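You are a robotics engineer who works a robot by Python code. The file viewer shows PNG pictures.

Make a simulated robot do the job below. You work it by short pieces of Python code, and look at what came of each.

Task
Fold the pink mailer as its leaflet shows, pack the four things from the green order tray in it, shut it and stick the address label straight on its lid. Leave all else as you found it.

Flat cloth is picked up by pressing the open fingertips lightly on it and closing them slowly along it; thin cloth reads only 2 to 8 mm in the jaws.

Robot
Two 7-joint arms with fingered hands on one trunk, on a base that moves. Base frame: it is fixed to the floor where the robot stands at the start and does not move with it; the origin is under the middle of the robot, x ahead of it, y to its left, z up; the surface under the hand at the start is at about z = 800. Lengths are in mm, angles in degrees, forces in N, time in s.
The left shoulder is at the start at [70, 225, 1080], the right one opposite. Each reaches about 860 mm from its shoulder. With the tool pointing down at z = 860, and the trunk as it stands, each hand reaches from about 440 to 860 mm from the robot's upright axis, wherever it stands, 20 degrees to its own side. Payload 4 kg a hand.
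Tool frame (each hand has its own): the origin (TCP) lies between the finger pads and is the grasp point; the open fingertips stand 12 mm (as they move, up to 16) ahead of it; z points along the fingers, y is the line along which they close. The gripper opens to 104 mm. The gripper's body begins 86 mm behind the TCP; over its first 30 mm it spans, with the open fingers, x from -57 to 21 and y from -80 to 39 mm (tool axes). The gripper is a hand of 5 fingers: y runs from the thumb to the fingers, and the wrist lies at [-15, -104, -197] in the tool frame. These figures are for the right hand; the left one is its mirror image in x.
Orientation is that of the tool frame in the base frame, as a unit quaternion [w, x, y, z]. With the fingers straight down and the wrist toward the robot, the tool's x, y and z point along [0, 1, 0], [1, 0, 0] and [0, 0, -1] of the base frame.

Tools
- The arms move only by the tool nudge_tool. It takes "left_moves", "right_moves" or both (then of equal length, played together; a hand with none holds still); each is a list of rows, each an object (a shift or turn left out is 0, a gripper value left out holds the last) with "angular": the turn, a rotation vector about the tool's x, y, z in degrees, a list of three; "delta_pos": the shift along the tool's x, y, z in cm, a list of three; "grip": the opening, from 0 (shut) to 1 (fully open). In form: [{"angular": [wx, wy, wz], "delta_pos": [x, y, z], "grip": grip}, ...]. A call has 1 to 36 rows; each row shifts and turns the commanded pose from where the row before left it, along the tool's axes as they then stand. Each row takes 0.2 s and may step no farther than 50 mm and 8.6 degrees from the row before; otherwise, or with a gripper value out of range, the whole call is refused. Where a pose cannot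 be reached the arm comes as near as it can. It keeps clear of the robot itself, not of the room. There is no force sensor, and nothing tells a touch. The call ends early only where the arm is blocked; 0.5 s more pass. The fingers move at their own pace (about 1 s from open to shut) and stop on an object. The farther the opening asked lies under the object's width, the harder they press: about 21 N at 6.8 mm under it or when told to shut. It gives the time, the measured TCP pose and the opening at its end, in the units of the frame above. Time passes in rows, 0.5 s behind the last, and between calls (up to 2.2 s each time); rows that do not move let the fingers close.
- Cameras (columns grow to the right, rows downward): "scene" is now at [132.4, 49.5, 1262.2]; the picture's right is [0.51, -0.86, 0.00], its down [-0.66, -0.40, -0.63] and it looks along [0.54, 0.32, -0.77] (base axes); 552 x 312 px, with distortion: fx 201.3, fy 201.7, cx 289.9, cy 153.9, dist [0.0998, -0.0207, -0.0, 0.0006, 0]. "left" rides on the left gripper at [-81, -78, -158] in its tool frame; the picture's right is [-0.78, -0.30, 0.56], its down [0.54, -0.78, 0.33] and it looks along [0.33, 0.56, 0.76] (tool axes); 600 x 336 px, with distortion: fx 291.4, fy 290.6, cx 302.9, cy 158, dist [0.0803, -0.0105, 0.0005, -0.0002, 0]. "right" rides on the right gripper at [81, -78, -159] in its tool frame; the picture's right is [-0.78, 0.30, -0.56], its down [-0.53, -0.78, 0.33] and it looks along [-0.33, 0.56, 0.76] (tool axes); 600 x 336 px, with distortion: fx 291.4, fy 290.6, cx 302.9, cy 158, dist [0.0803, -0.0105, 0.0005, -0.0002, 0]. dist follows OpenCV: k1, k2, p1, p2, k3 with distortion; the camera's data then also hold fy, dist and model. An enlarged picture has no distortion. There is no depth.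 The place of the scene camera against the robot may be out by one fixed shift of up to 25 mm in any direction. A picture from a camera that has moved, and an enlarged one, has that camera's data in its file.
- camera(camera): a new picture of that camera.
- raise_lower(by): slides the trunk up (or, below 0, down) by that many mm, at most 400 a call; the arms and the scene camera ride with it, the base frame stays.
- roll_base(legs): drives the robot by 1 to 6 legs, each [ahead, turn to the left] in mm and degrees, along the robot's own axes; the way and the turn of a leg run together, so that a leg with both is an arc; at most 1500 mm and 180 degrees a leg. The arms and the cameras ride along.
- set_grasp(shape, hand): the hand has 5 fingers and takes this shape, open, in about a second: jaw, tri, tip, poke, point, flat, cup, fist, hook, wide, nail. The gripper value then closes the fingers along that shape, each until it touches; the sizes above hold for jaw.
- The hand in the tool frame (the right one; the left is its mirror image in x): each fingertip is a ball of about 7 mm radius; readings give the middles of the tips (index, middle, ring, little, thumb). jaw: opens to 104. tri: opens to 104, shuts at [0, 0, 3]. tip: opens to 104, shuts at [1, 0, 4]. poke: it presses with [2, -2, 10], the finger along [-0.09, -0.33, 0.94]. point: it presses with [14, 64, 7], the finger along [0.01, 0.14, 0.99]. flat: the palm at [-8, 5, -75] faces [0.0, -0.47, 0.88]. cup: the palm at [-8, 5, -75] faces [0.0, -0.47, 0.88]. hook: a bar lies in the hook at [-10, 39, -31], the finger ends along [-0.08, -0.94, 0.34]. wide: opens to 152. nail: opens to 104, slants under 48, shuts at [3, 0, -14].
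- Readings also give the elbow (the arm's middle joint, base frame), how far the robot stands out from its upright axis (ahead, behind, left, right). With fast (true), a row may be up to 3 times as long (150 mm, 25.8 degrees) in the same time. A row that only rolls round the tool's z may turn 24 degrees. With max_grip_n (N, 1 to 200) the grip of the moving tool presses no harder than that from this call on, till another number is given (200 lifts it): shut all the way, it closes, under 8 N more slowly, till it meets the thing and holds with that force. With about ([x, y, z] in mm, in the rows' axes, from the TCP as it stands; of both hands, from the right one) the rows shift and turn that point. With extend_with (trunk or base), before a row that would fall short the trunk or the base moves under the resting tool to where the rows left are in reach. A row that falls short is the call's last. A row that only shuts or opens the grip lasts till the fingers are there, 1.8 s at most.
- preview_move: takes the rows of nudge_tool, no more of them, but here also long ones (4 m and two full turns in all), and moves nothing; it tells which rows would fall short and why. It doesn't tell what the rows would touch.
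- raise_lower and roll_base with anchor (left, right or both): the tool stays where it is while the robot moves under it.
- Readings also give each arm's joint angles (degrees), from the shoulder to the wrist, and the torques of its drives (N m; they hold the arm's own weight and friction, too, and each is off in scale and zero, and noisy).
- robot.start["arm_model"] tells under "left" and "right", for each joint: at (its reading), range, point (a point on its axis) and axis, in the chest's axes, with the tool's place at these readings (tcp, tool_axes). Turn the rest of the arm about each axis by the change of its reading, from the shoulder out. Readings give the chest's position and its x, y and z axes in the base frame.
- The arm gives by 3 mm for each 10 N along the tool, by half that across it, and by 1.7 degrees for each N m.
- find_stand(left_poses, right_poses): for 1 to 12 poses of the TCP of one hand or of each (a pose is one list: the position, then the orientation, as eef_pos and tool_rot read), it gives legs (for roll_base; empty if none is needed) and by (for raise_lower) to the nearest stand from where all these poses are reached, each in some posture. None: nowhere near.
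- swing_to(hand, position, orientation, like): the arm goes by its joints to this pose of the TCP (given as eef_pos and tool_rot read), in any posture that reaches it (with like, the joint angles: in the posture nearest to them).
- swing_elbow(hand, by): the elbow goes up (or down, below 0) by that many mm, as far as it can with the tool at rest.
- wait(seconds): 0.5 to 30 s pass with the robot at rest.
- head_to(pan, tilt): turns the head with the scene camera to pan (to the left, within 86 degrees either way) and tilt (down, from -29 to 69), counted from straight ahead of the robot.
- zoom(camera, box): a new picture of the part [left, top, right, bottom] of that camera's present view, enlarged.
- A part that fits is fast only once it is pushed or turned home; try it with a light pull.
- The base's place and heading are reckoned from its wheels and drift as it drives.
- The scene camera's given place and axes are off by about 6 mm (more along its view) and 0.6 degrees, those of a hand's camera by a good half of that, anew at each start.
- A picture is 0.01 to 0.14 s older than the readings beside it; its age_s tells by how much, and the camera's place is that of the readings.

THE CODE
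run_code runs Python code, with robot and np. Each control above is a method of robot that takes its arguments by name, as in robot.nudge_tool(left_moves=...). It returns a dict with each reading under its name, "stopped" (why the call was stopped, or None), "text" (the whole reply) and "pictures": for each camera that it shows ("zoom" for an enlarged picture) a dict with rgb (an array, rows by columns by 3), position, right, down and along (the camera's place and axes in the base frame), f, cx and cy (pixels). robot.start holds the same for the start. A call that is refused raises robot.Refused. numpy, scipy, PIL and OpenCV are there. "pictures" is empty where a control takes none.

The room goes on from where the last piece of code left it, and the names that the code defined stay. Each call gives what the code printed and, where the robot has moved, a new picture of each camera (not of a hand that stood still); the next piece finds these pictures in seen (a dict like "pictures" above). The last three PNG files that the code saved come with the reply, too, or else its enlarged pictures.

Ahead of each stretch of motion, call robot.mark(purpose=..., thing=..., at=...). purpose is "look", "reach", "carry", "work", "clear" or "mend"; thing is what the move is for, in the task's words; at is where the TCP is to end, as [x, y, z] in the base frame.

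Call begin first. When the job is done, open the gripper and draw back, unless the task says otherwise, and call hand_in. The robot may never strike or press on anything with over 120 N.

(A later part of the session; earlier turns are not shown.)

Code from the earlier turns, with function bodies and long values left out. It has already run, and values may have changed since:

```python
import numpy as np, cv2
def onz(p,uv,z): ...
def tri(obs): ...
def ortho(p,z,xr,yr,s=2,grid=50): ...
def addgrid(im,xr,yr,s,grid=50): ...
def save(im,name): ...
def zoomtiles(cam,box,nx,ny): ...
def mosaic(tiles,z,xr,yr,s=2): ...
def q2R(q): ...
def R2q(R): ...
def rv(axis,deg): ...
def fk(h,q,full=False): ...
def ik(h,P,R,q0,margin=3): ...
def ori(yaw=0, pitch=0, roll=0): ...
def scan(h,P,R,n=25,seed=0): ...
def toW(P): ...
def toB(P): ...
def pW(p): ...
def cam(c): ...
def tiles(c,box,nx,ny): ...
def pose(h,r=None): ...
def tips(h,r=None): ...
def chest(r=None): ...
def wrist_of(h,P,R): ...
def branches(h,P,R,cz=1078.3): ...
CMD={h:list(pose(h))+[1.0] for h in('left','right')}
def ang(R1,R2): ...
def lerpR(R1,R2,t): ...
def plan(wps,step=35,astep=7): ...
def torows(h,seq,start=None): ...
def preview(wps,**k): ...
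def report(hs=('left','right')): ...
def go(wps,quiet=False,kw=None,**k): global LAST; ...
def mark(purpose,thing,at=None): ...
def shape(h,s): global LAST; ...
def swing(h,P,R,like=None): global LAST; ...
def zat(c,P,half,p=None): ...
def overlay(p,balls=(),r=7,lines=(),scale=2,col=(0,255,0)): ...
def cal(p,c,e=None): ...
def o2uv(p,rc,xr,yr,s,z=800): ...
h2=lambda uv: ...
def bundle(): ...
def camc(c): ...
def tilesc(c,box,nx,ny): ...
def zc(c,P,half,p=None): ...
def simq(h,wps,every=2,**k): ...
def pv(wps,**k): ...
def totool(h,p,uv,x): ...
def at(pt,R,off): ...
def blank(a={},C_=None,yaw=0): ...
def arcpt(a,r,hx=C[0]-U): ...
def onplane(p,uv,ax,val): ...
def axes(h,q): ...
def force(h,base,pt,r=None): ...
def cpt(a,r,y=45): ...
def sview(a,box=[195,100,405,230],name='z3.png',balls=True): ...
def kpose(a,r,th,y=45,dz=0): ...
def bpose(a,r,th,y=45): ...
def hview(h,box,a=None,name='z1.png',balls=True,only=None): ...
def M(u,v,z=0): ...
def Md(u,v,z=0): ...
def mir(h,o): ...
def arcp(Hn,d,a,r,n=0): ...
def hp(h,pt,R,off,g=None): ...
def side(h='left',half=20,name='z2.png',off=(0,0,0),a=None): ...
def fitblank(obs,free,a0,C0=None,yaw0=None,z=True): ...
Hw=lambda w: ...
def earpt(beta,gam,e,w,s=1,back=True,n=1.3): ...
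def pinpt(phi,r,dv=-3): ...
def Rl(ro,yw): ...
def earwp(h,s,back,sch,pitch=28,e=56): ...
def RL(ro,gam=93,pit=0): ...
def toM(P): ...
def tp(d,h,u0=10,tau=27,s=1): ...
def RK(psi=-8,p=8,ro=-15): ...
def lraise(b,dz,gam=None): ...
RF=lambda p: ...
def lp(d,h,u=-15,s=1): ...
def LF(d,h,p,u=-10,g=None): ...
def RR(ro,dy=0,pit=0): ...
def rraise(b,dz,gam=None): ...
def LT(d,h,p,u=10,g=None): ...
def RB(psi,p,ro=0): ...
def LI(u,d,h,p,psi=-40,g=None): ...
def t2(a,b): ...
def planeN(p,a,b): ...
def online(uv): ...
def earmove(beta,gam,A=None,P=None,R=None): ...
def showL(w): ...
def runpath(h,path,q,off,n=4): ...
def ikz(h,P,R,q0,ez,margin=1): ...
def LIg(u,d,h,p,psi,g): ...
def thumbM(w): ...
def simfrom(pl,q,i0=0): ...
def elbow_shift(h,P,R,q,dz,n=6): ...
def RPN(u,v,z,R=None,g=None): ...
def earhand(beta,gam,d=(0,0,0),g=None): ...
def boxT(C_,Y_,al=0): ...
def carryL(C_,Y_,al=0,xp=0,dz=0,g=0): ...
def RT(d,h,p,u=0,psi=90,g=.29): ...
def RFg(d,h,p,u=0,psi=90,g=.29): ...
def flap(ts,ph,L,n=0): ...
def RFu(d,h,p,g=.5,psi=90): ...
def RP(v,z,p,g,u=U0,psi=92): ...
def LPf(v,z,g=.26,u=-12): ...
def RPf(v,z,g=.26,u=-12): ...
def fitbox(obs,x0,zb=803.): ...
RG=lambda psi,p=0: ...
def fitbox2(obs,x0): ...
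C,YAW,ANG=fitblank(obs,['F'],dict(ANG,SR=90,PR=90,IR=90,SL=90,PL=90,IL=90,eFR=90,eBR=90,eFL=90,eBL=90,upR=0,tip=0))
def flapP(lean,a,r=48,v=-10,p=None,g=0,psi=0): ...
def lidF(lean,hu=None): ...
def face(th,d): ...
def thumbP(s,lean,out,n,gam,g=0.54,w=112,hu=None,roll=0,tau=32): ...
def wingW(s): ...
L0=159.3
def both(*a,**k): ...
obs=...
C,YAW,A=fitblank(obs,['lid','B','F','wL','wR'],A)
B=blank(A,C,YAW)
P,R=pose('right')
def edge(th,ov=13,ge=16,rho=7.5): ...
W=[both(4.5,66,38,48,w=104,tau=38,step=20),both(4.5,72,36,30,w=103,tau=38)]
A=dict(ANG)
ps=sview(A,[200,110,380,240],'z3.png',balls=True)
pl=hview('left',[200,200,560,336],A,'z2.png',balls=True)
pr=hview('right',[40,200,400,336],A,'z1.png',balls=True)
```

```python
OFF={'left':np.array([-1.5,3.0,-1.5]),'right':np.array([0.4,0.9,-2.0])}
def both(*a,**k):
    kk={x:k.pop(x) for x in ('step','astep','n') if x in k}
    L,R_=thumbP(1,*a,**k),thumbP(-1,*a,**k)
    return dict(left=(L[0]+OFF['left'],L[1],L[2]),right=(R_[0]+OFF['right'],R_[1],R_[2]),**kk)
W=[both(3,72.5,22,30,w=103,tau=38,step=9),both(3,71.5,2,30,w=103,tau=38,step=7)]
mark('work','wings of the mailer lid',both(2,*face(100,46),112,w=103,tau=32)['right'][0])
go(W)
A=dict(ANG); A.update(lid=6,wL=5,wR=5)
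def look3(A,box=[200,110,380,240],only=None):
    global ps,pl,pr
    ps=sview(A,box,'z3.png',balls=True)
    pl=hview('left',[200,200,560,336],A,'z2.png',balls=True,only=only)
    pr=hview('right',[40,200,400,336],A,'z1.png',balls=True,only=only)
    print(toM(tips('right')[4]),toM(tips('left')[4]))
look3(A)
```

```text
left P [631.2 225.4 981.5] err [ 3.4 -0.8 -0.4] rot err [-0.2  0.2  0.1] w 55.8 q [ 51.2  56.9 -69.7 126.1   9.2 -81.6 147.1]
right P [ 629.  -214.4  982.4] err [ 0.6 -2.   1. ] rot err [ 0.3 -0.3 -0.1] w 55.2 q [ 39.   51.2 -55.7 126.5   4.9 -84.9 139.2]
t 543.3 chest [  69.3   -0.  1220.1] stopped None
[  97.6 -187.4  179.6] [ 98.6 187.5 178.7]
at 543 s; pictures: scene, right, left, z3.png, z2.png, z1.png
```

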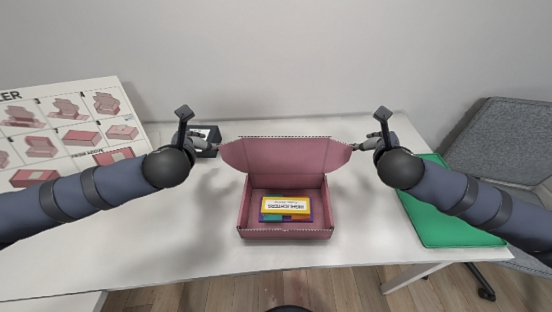

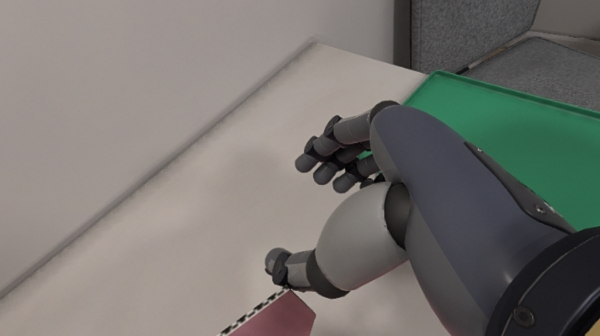

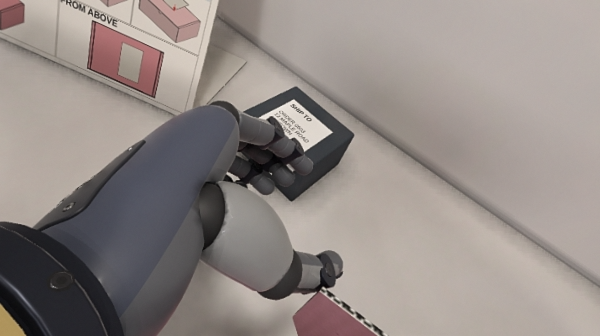

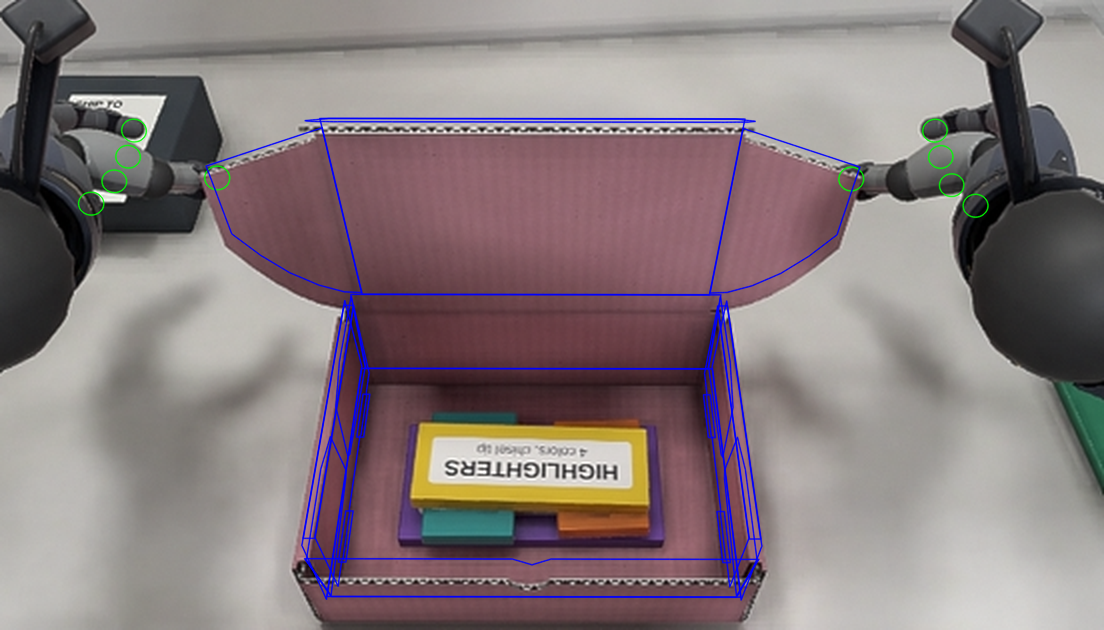

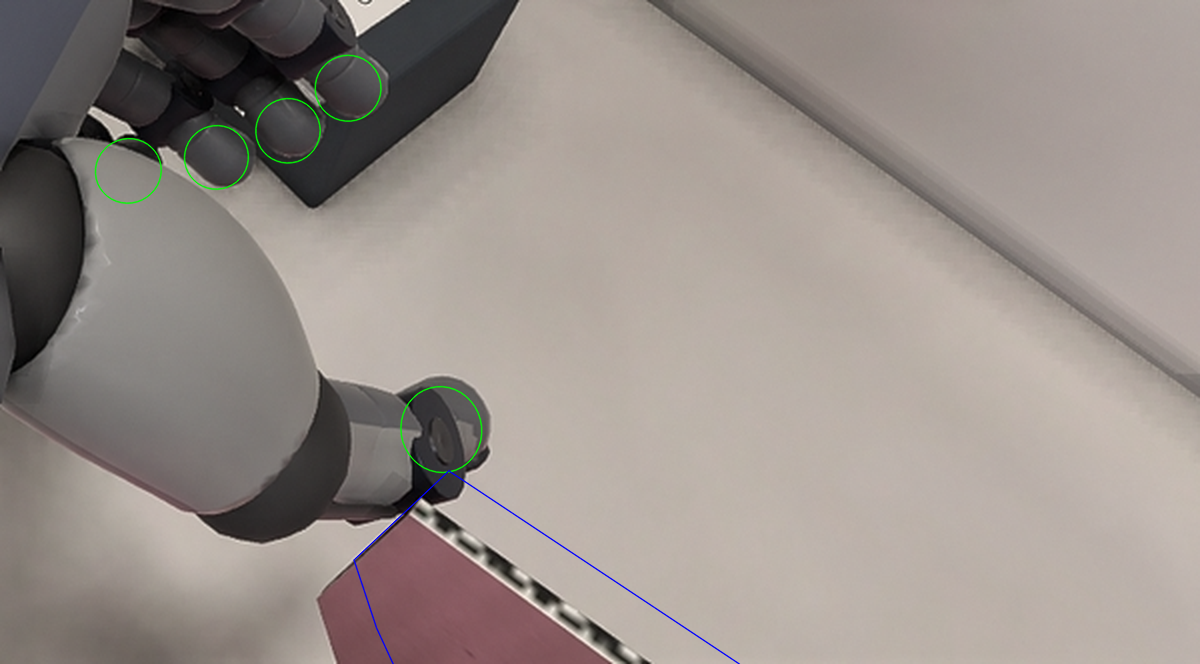

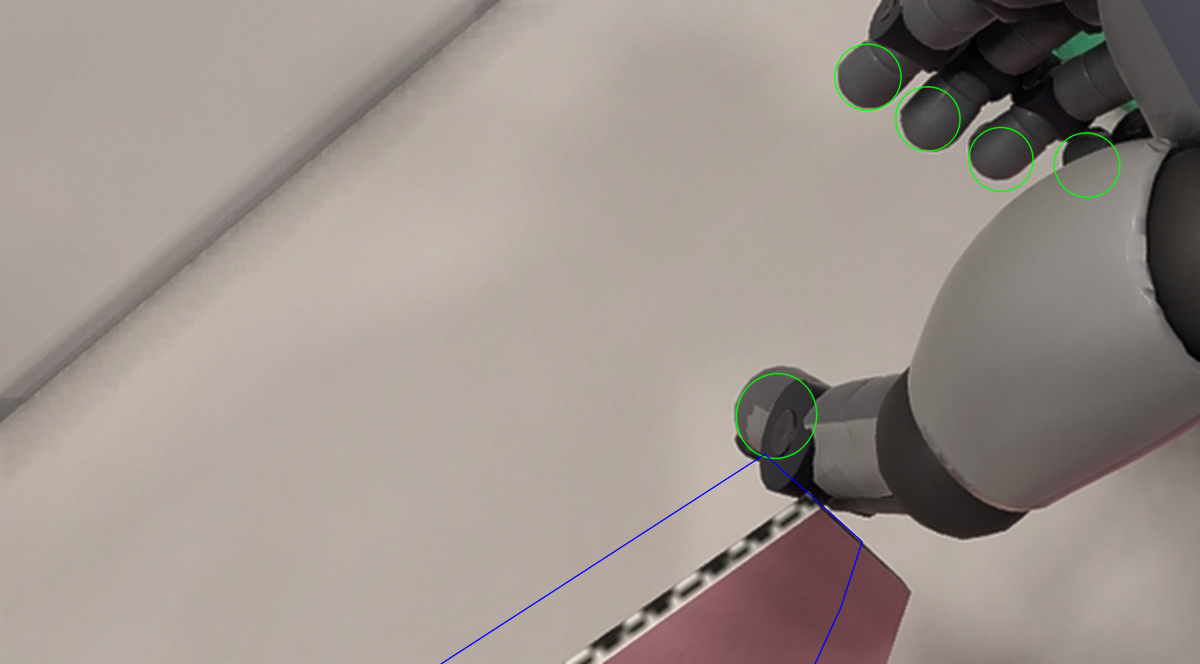

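```python
obs=[(ps,(206,176),'wL',(L0+128,183.5)),(ps,(225,245),'wL',(L0+69,183.5)),(ps,(860,181),'wR',(L0+128,-183.5)),(ps,(839,249),'wR',(L0+69,-183.5)),
     (ps,(368,384),'base',(80,117.5)),(ps,(701,385),'base',(80,-117.5)),
     (pl,(410,512),'wL',(L0+128,183.5)),(pl,(318,600),'wL',(L0+69,183.5)),(pr,(822,508),'wR',(L0+128,-183.5)),(pr,(910,593),'wR',(L0+69,-183.5)),
     (ps,(529,588),'F',(-L0+7,0,-1.3)),(ps,(319,135),'lid',(L0+152,115)),(ps,(745,138),'lid',(L0+152,-115))]
C,YAW,A=fitblank(obs,['lid','wL','wR'],A)
print(toM(tips('right')[4]),toM(tips('left')[4]))
B=blank(A,C,YAW)
for k in ['lid','wL','wR']: print(k,np.array([toM(x) for x in B[k]])[[0,1,5,6] if k!='lid' else [0,1]])
```

```text
C [503.8   6. ] yaw -0.44 {'lid': 4.1, 'wL': 5.6, 'wR': 6.5} res 2.2538748789690906
[ 110.9 -187.5  179.6] [110.  187.4 178.7]
lid [[  88.9 -115.    77.6]
 [  93.1 -115.   236.6]]
wL [[ 89.  115.   79.6]
 [ 87.9 125.9  81.7]
 [ 84.  183.2 146.8]
 [ 85.6 183.2 205.8]]
wR [[  89.  -115.    79.6]
 [  87.8 -125.9   81.7]
 [  83.  -183.1  146.8]
 [  84.5 -183.1  205.8]]
at 543 s; pictures: none, as the robot has not moved
```

```python
def E(th,o=(3.1,21.5)):
    s,c=np.sin(np.radians(th)),np.cos(np.radians(th)); return 68.5*c+2.7*s+o[0], -68.5*s+2.7*c+o[1]
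print(both(1.5,*E(6),30,w=103,tau=38)['right'][0],CMD['right'][0],both(1.5,*E(6),30,w=103,tau=38)['left'][0],CMD['left'][0])
W=[both(l,E(t)[0]-x,E(t)[1],30,w=103,tau=38,step=10) for t,l,x in ((10,2,1.5),(17,2.5,1.5),(26,3,1),(35,3,0.5),(45,3,0))]
go(W)
A.update(lid=2.5,wL=45,wR=45)
look3(A)
```

```text
[ 627.3 -212.3  981.6] [ 628.4 -212.4  981.4] [628.8 226.3 982.1] [627.7 226.3 981.9]
left P [592.5 206.3 983.2] err [ 3.1 -2.3 -0.1] rot err [-0.5  0.2 -0.1] w 59.1 q [ 50.3  56.9 -72.  133.3   6.7 -87.7 150. ]
right P [ 588.7 -195.9  983.7] err [ 0.5 -1.9  0.9] rot err [ 0.4 -0.2 -0.1] w 56.9 q [ 37.   50.5 -57.8 133.9   1.3 -92.3 141.7]
t 545.2 chest [  68.6   -0.3 1220.2] stopped None
[  70.4 -167.8  181. ] [ 71.6 167.6 179.6]
at 545 s; pictures: scene, right, left, z3.png, z2.png, z1.png
```

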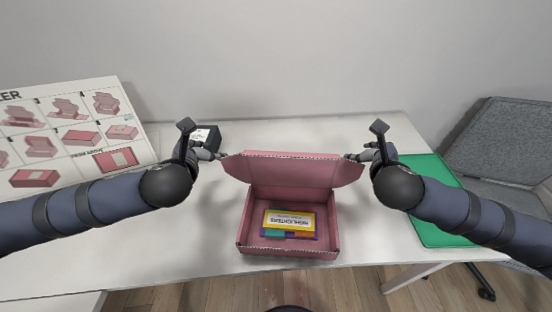

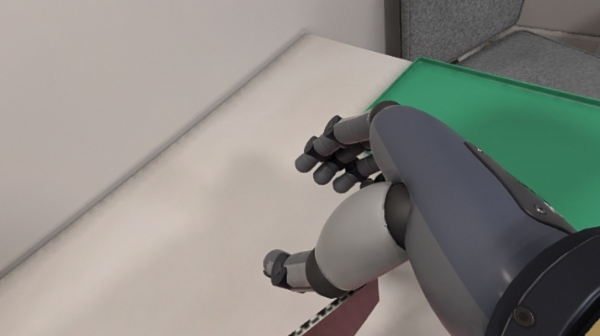

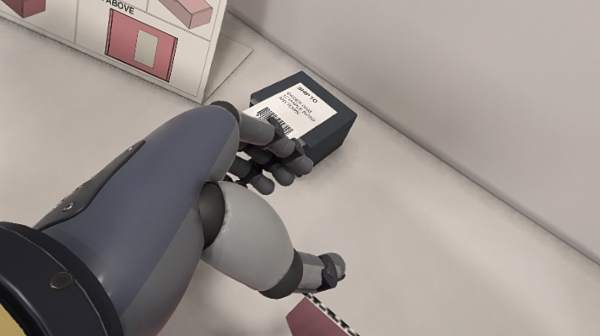

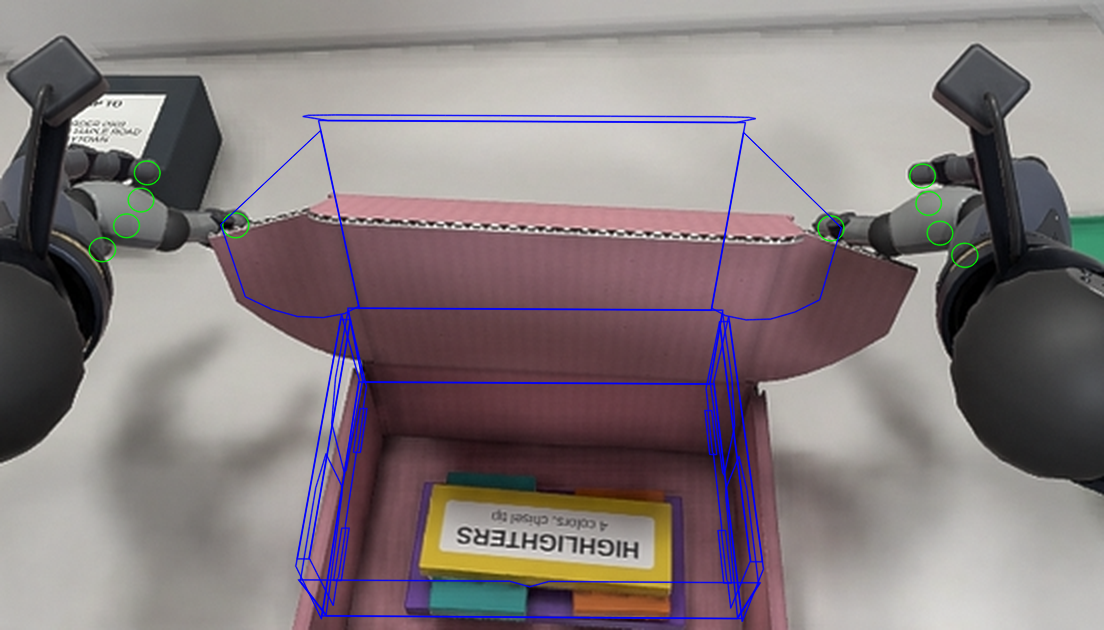

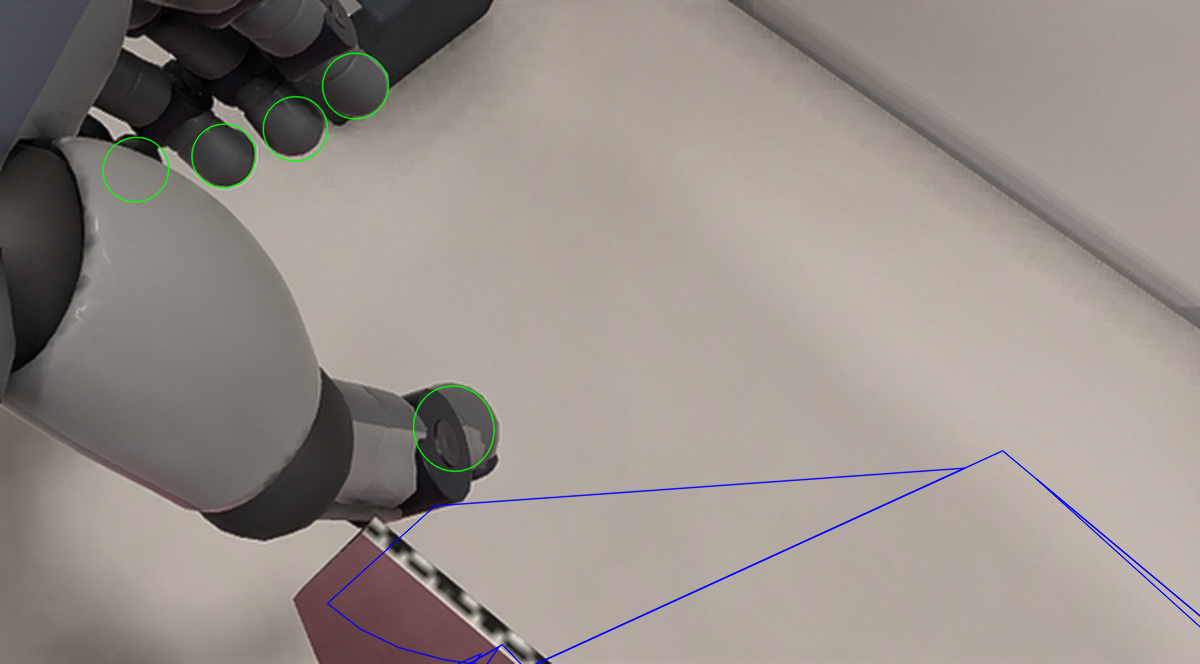

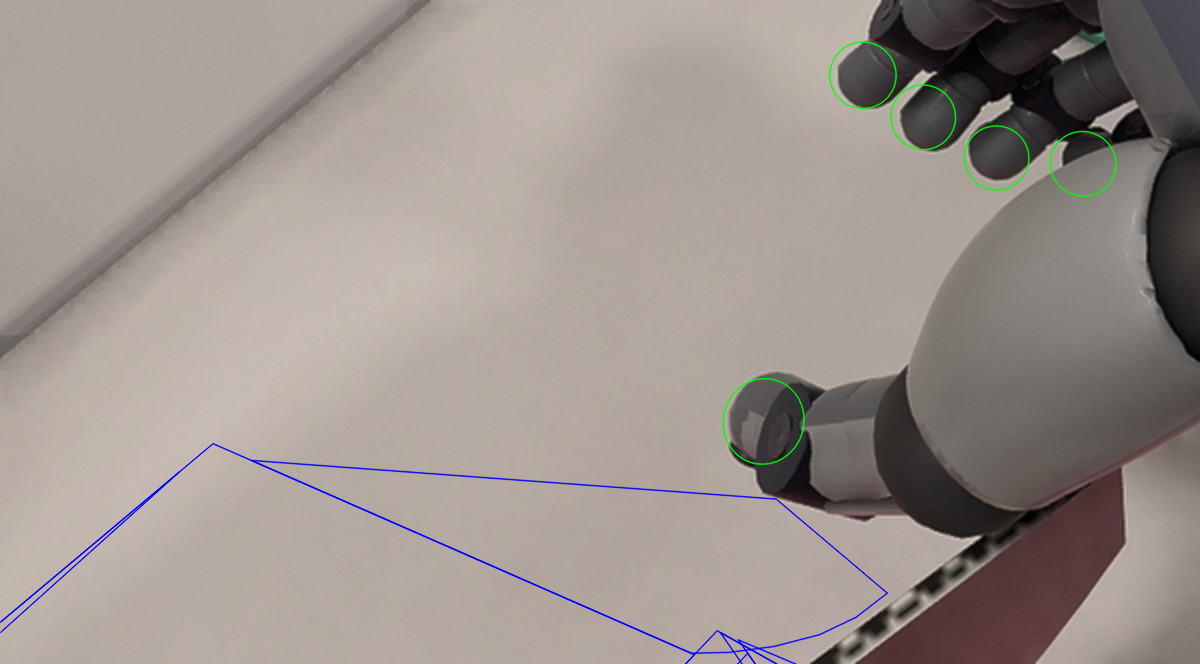

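```python
ps=sview(None,[200,135,380,275],'z3.png',balls=False)
pl=hview('left',[200,200,560,336],None,'z2.png',balls=False)
pr=hview('right',[140,200,500,336],None,'z1.png',balls=False)
```

```text
at 545 s; pictures: z3.png, z2.png, z1.png
```

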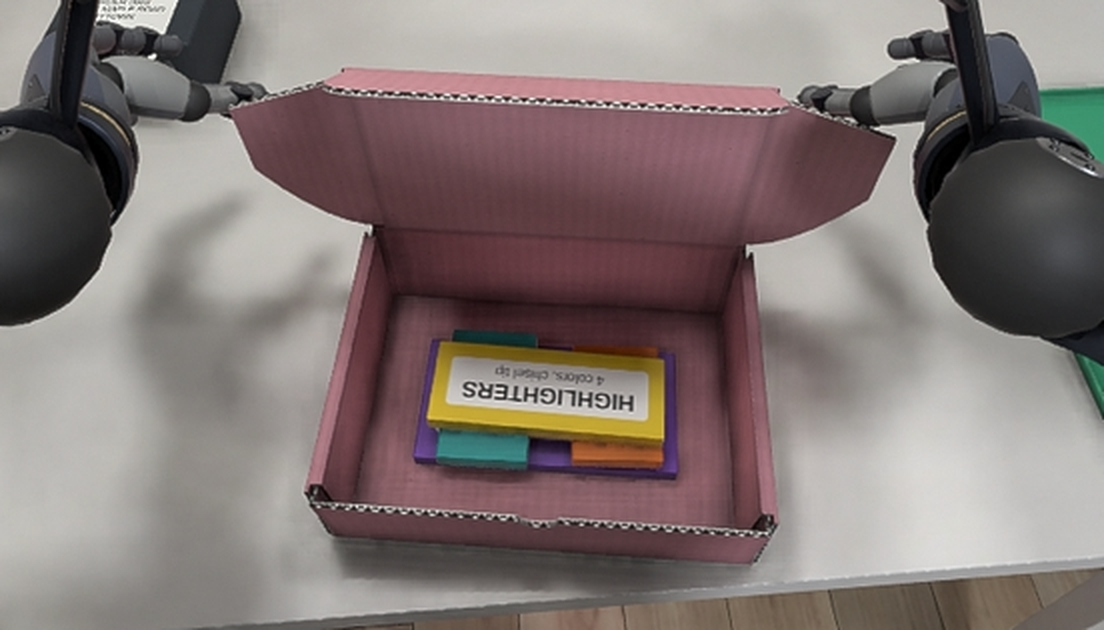

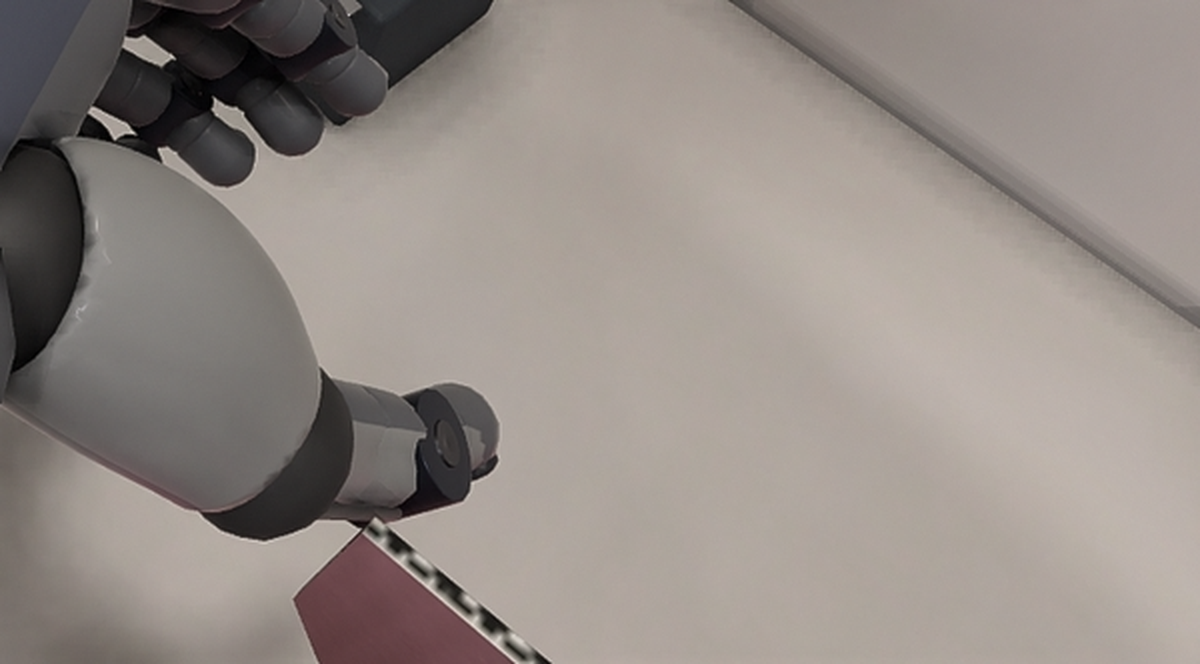

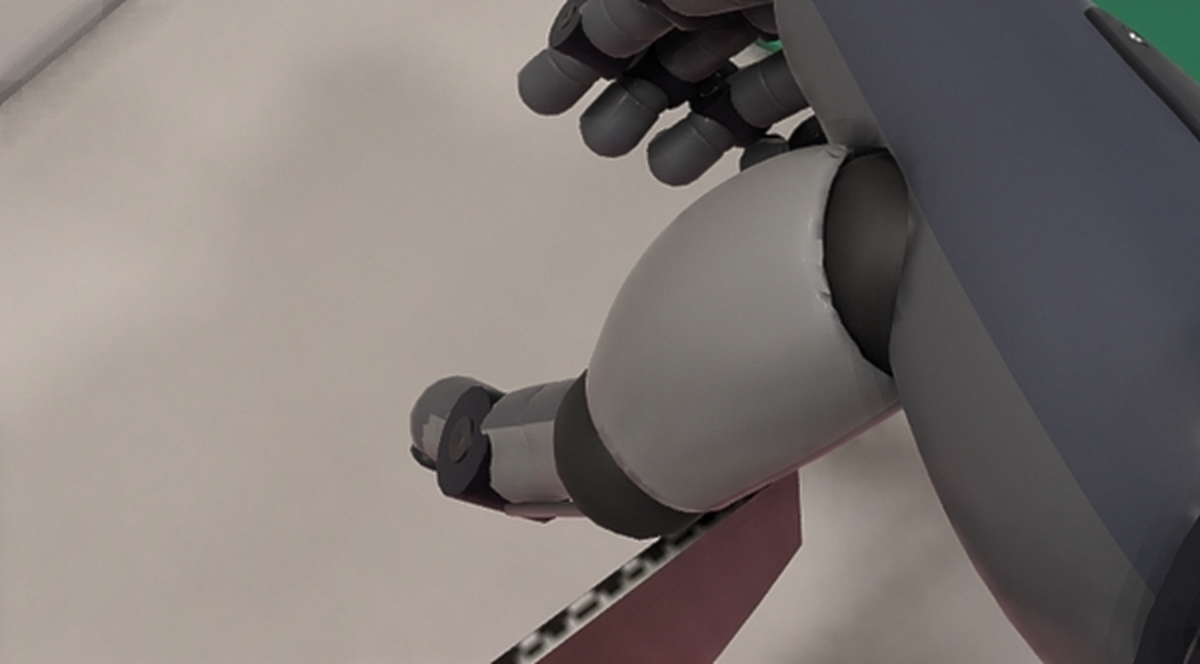

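```python
obs=[(ps,(230,109),'wL',(L0+128,183.5)),(ps,(253,166),'wL',(L0+69,183.5)),(ps,(896,138),'wR',(L0+128,-183.5)),(ps,(869,198),'wR',(L0+69,-183.5)),
     (ps,(397,295),'base',(80,117.5)),(ps,(721,312),'base',(80,-117.5)),(ps,(373,226),'B',(L0,122.5)),(ps,(746,246),'B',(L0,-122.5)),
     (pl,(364,529),'wL',(L0+128,183.5)),(pl,(294,599),'wL',(L0+69,183.5)),(pr,(802,543),'wR',(L0+69,-183.5)),
     (ps,(538,525),'F',(-L0+7,0,-1.3)),(ps,(346,69),'lid',(L0+159,115,-2)),(ps,(778,90),'lid',(L0+159,-115,-2))]
A.update(wL=5,wR=5,lid=5)
C,YAW,A=fitblank(obs,['lid','wL','wR'],A)
print(toM(tips('right')[4]),toM(tips('left')[4]))
B=blank(A,C,YAW)
for k in ['lid','wL','wR']: print(k,np.array([toM(x) for x in B[k]])[[0,1,5,6] if k!='lid' else [0,1]])
print(B['F'], onz(ps,h2((760,583)),799.7),onz(ps,h2((400,612)),799.7))
def pinchP(s,lean,th,g=0.0,d=42,w=103,tau=35,lead=0,C_=None,yaw=None):
    global C,YAW
    c0,y0=C,YAW
    if C_ is not None: C,YAW=C_,yaw
    O,ew,en,ev=lidF(lean); C,YAW=c0,y0
    o=s*ev; gam=90-th-lead
    sg,cg=np.sin(np.radians(gam)),np.cos(np.radians(gam)); st,ct=np.sin(np.radians(th)),np.cos(np.radians(th))
    z=cg*en-sg*o; y=sg*en+cg*o
    z=z*np.cos(np.radians(tau))-ew*np.sin(np.radians(tau)); R=np.c_[np.cross(y,z),y,z]
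    T=O+w*ew+(-d*st+1.35*ct)*en+(115+d*ct+1.35*st)*o
    return (T-3*z,R,g)
def pboth(*a,**k):
    kk={x:k.pop(x) for x in ('step','astep','n') if x in k}
    L,R_=pinchP(1,*a,**k),pinchP(-1,*a,**k)
    return dict(left=(L[0]+OFF['left'],L[1],L[2]),right=(R_[0]+OFF['right'],R_[1],R_[2]),**kk)
Cg=np.array([560,-3,C[2]])
W=[pboth(3,0,g=0.45,d=112,w=112,lead=35),pboth(3,0,g=0.45,d=95,w=106,lead=10),pboth(3,0,g=0.45),pboth(7,0,C_=Cg,yaw=0),pboth(4,35,C_=Cg,yaw=0),pboth(4,70,C_=Cg,yaw=0)]
simq('right',W,3); print(); simq('left',W,3)
```

```text
C [456.3  -4.4] yaw -3.69 {'lid': 8.1, 'wL': 5.3, 'wR': 4.5} res 3.262258115412274
[ 126.5 -150.2  181. ] [108.7 184.8 179.6]
lid [[  88.9 -115.    77.6]
 [  82.  -115.   236.5]]
wL [[ 88.8 115.   79.6]
 [ 87.7 126.   81.6]
 [ 79.6 183.2 146.3]
 [ 77.  183.2 205.2]]
wR [[  88.8 -115.    79.6]
 [  87.9 -126.    81.6]
 [  80.5 -183.3  146.3]
 [  78.  -183.3  205.3]]
[[ 367.3 -121.9  802.4]
 [ 358.6 -121.3  880.2]
 [ 365.8   -9.   880.2]
 [ 367.7    1.4  869.5]
 [ 367.2   11.9  880.2]
 [ 374.4  124.2  880.2]
 [ 383.1  123.6  802.4]
 [ 367.3 -121.9  802.4]] [ 355.7 -128.2  799.7] [340.8  82.3 799.7]
0 [ 577.9 -202.8  984.6] [ 35.4  56.1 -57.  136.2   3.3 -85.3 141.4] e0 elb [ 261.8 -490.3 1065.2]
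3 [ 546.9 -229.3  989.8] [ 30.1  76.1 -55.5 139.8   6.  -58.3 144.2] e0 elb [ 195.9 -542.  1143.4]
6 [ 537.5 -229.8  988.5] [ 30.3  85.2 -56.5 133.8  12.3 -29.7 135.8] e0 elb [ 170.1 -553.1 1187.6]
9 [ 540.2 -195.2  984. ] [ 44.   80.6 -67.2 125.2  52.5 -16.1  89.9] e0 elb [ 194.1 -548.2 1173.6]
12 [ 602.7 -165.1  982.1] [ 54.5  67.  -70.5 110.   85.6 -23.2  56.7] e0 elb [ 261.3 -522.1 1140.7]
15 [ 658.2 -160.3  982.2] [ 56.1  58.9 -67.4 100.7  81.4 -28.5  61.5] e0 elb [ 297.2 -498.7 1122.6]
18 [ 642.6 -156.7  983.4] [ 41.4  57.6 -53.8 115.8  34.4 -42.3 106.9] e0 elb [ 273.4 -495.5 1085. ]
21 [ 628.9 -150.1  984.4] [ 35.3  48.9 -50.8 125.2  10.1 -68.6 126.8] e0 elb [ 280.7 -464.1 1040.8]
24 [ 618.8 -137.7  985.1] [ 36.2  33.4 -55.3 125.3  -7.3 -98.5 135.8] e0 elb [ 315.8 -393.3  997.2]
25 [ 615.4 -133.6  985.3] [  37.1   28.1  -57.1  123.3  -12.3 -107.   137.9] e0 elb [ 327.7 -366.1  988.3]

0 [584.3 211.1 985.1] [ 49.5  62.6 -72.1 135.1   6.8 -78.9 148.6] e0 elb [ 270.6  508.8 1115.6]
3 [569.2 218.6 990.3] [ 48.9  76.4 -72.5 134.4  10.1 -49.3 142.3] e0 elb [ 215.   540.6 1161.7]
6 [563.9 212.8 989. ] [ 54.4  80.7 -77.3 126.5  27.6 -22.8 119.9] e0 elb [ 199.9  547.  1182. ]
9 [562.2 178.1 984.5] [ 66.7  75.4 -88.4 117.6  85.5 -14.   57.5] e0 elb [ 232.9  538.7 1180.4]
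12 [611.1 155.5 982.6] [ 67.2  65.2 -84.6 106.1 100.4 -20.5  44. ] e0 elb [ 283.2  515.8 1161.6]
15 [656.3 158.2 982.7] [ 67.7  60.7 -82.9 101.2  83.8 -22.1  64.3] e0 elb [ 304.9  502.4 1154.8]
18 [640.7 154.6 983.9] [ 50.1  60.4 -65.1 116.3  31.8 -39.5 114.6] e0 elb [ 281.2  502.3 1112.3]
21 [627.  148.  984.9] [ 44.   52.6 -61.7 125.6  10.4 -67.7 134.5] e0 elb [ 294.2  476.1 1073. ]
24 [616.9 135.6 985.6] [ 44.1  37.  -64.4 125.7  -2.7 -99.6 143.9] e0 elb [ 335.5  408.6 1029.3]
25 [613.5 131.5 985.8] [  44.6   31.5  -65.5  123.6   -6.3 -108.6  146.1] e0 elb [ 348.5  381.4 1019.1]
at 545 s; pictures: none, as the robot has not moved
```

```python
W=[dict(left=(thumbP(1,0,76,34,33,w=108,tau=38)[0],thumbP(1,0,76,34,33,w=108,tau=38)[1],0.54),right=thumbP(-1,0,58,55,33,w=114,tau=38),step=15),
   both(2,98,26,55,w=110,tau=37,step=25),
   pboth(3,0,g=0.45,d=102,w=104,lead=4,step=25),
   pboth(3,0,g=0.45,d=42,w=101,step=20)]
r=pv(W)
mark('mend','wings of the mailer lid',W[-1]['right'][0])
go(W)
A.update(lid=2.5,wL=0,wR=0)
ps=sview(A,[200,135,380,275],'z3.png',balls=True)
pl=hview('left',[200,100,560,336],A,'z2.png',balls=True)
pr=hview('right',[40,100,400,336],A,'z1.png',balls=True)
print([toM(t) for t in tips('right')]);print([toM(t) for t in tips('left')])
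```

```text
16 rows; every row is in reach
left P [564.1 149.8 982.6] err [ 3.6 -1.8  1.6] rot err [ 0.3 -0.2  0.1] w 46.8 q [  79.6   70.1 -103.   115.3   96.   -11.1   48.2]
right P [ 542.2 -169.3  981.9] err [ 0.3 -0.5  1.4] rot err [ 0.2 -0.1 -0.3] w 46.4 q [ 49.5  76.7 -72.2 123.5  60.3 -16.4  80.9]
t 549.2 chest [  67.8    0.9 1220.2] stopped None
[array([ 127.4, -152.2,  180.9]), array([ 126.4, -161.9,  166.1]), array([ 125.7, -175.7,  154.1]), array([ 127.4, -192.9,  150.2]), array([  64. , -157. ,  179.4])]
[array([128.6, 154.1, 181.3]), array([128. , 163.9, 166.7]), array([127.2, 177.3, 155.8]), array([128.9, 195. , 150.7]), array([ 65.1, 158.4, 180.3])]
at 549 s; pictures: scene, right, left, z3.png, z2.png, z1.png
```

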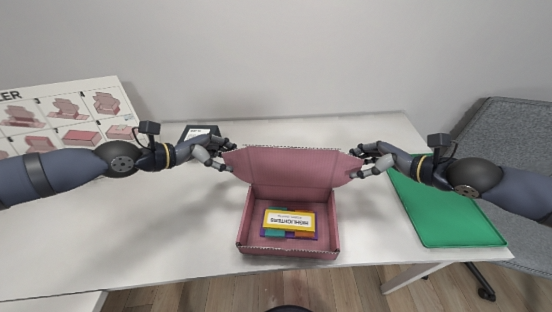

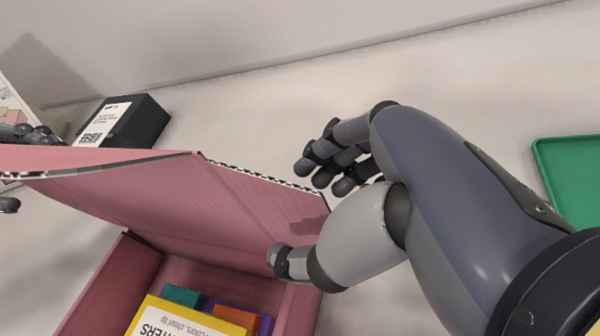

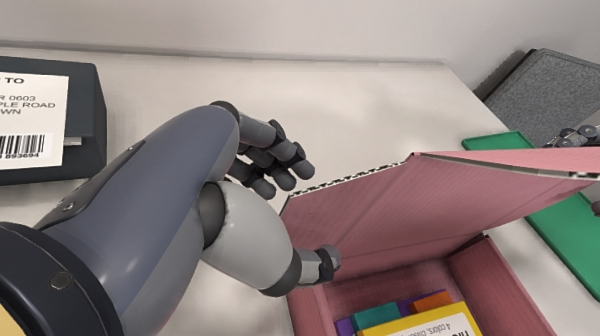

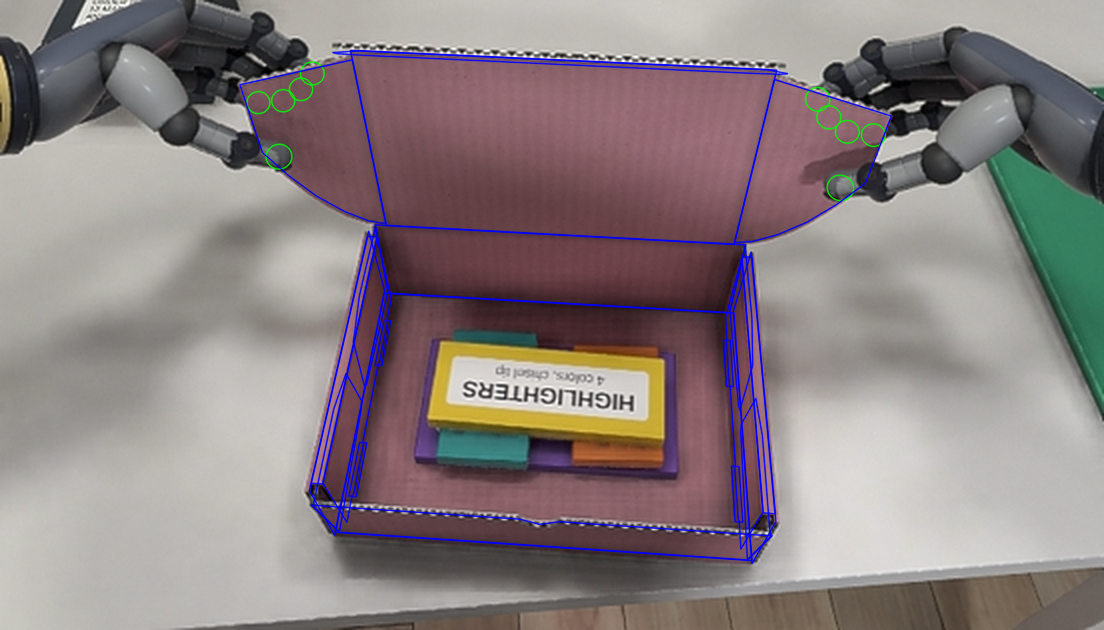

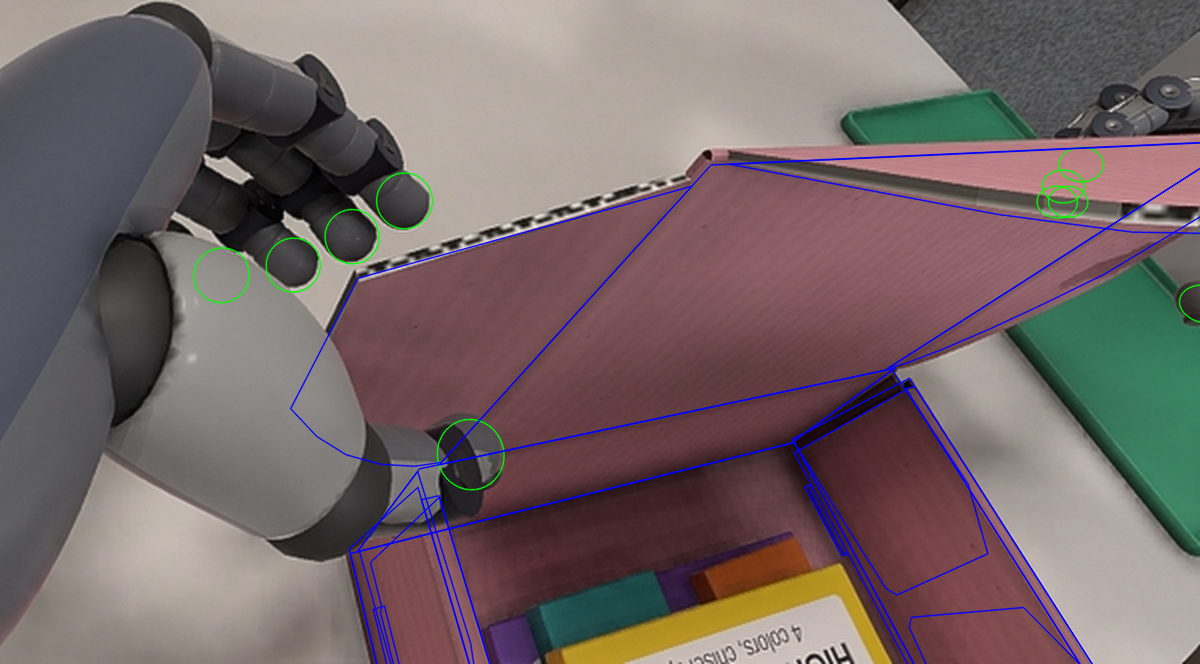

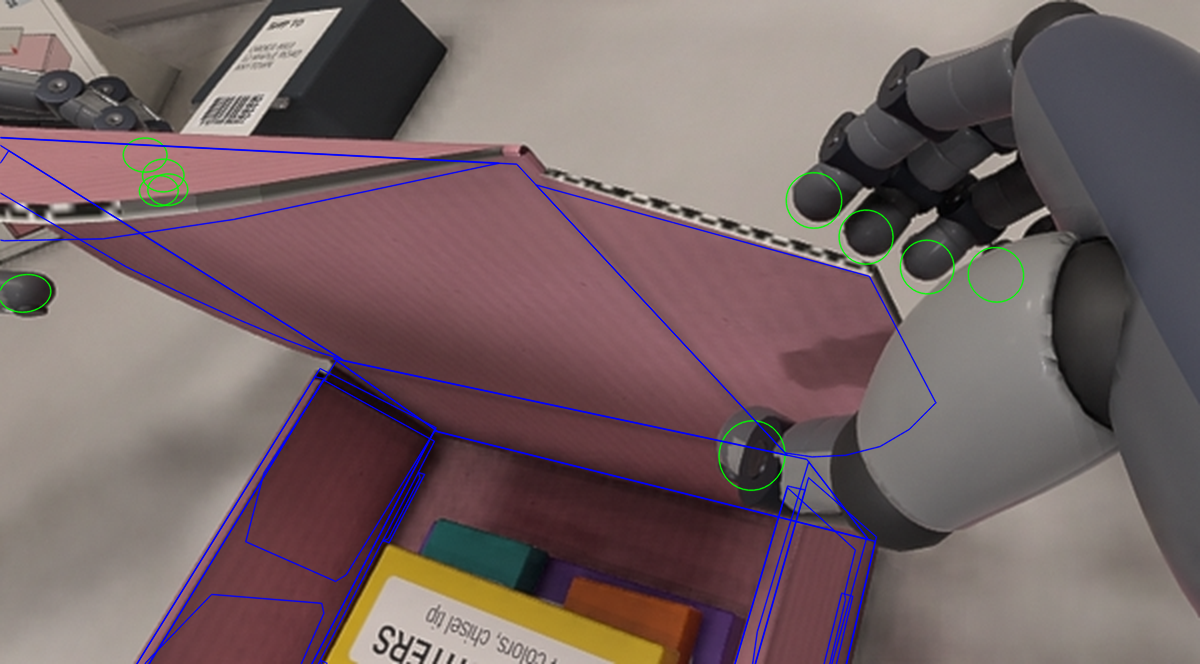

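```python
go([dict(left=(None,None,0.0),right=(None,None,0.0),n=1)],quiet=True,kw=dict(max_grip_n=200))
Cg=np.array([582,-3,C[2]])
W=[pboth(5,0,w=101,C_=C+[12,0,0],yaw=YAW,step=8),pboth(6,0,w=101,C_=Cg,yaw=0,step=22)]
W[1]['ease']=True
mark('mend','pink mailer',W[-1]['right'][0])
go(W)
C,YAW=Cg.copy(),0
A.update(lid=-0.5,wL=0,wR=0)
ps=sview(A,[200,90,380,230],'z3.png',balls=True)
pl=hview('left',[200,100,560,336],A,'z2.png',balls=True)
pr=hview('right',[40,100,400,336],A,'z1.png',balls=True)
print([toM(t) for t in tips('right')]);print([toM(t) for t in tips('left')])
```

```text
left P [684.4 156.3 981.6] err [ 2.9 -3.2  1.1] rot err [-0.1  0.2 -0.2] w 0.0 q [ 75.5  55.6 -91.8  89.9 117.  -22.1  31.4]
right P [ 684.1 -161.6  980.9] err [0.8 0.  0.9] rot err [ 0.3 -0.2 -0.3] w 0.1 q [ 59.4  54.9 -69.1  90.1 102.3 -30.4  37.7]
t 555.0 chest [  69.3   -0.1 1220.4] stopped None
[array([ 108.3, -151.1,  180.3]), array([ 106.8, -162.3,  168.4]), array([ 104. , -173.5,  154. ]), array([ 101.7, -192.2,  150.7]), array([  94.9, -156. ,  177.7])]
[array([104.8, 151.7, 182.3]), array([105.1, 162.5, 168.5]), array([103.4, 174.7, 156.3]), array([101.2, 193.8, 150.8]), array([ 92.4, 156.6, 178.9])]
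at 555 s; pictures: scene, right, left, z3.png, z2.png, z1.png
```

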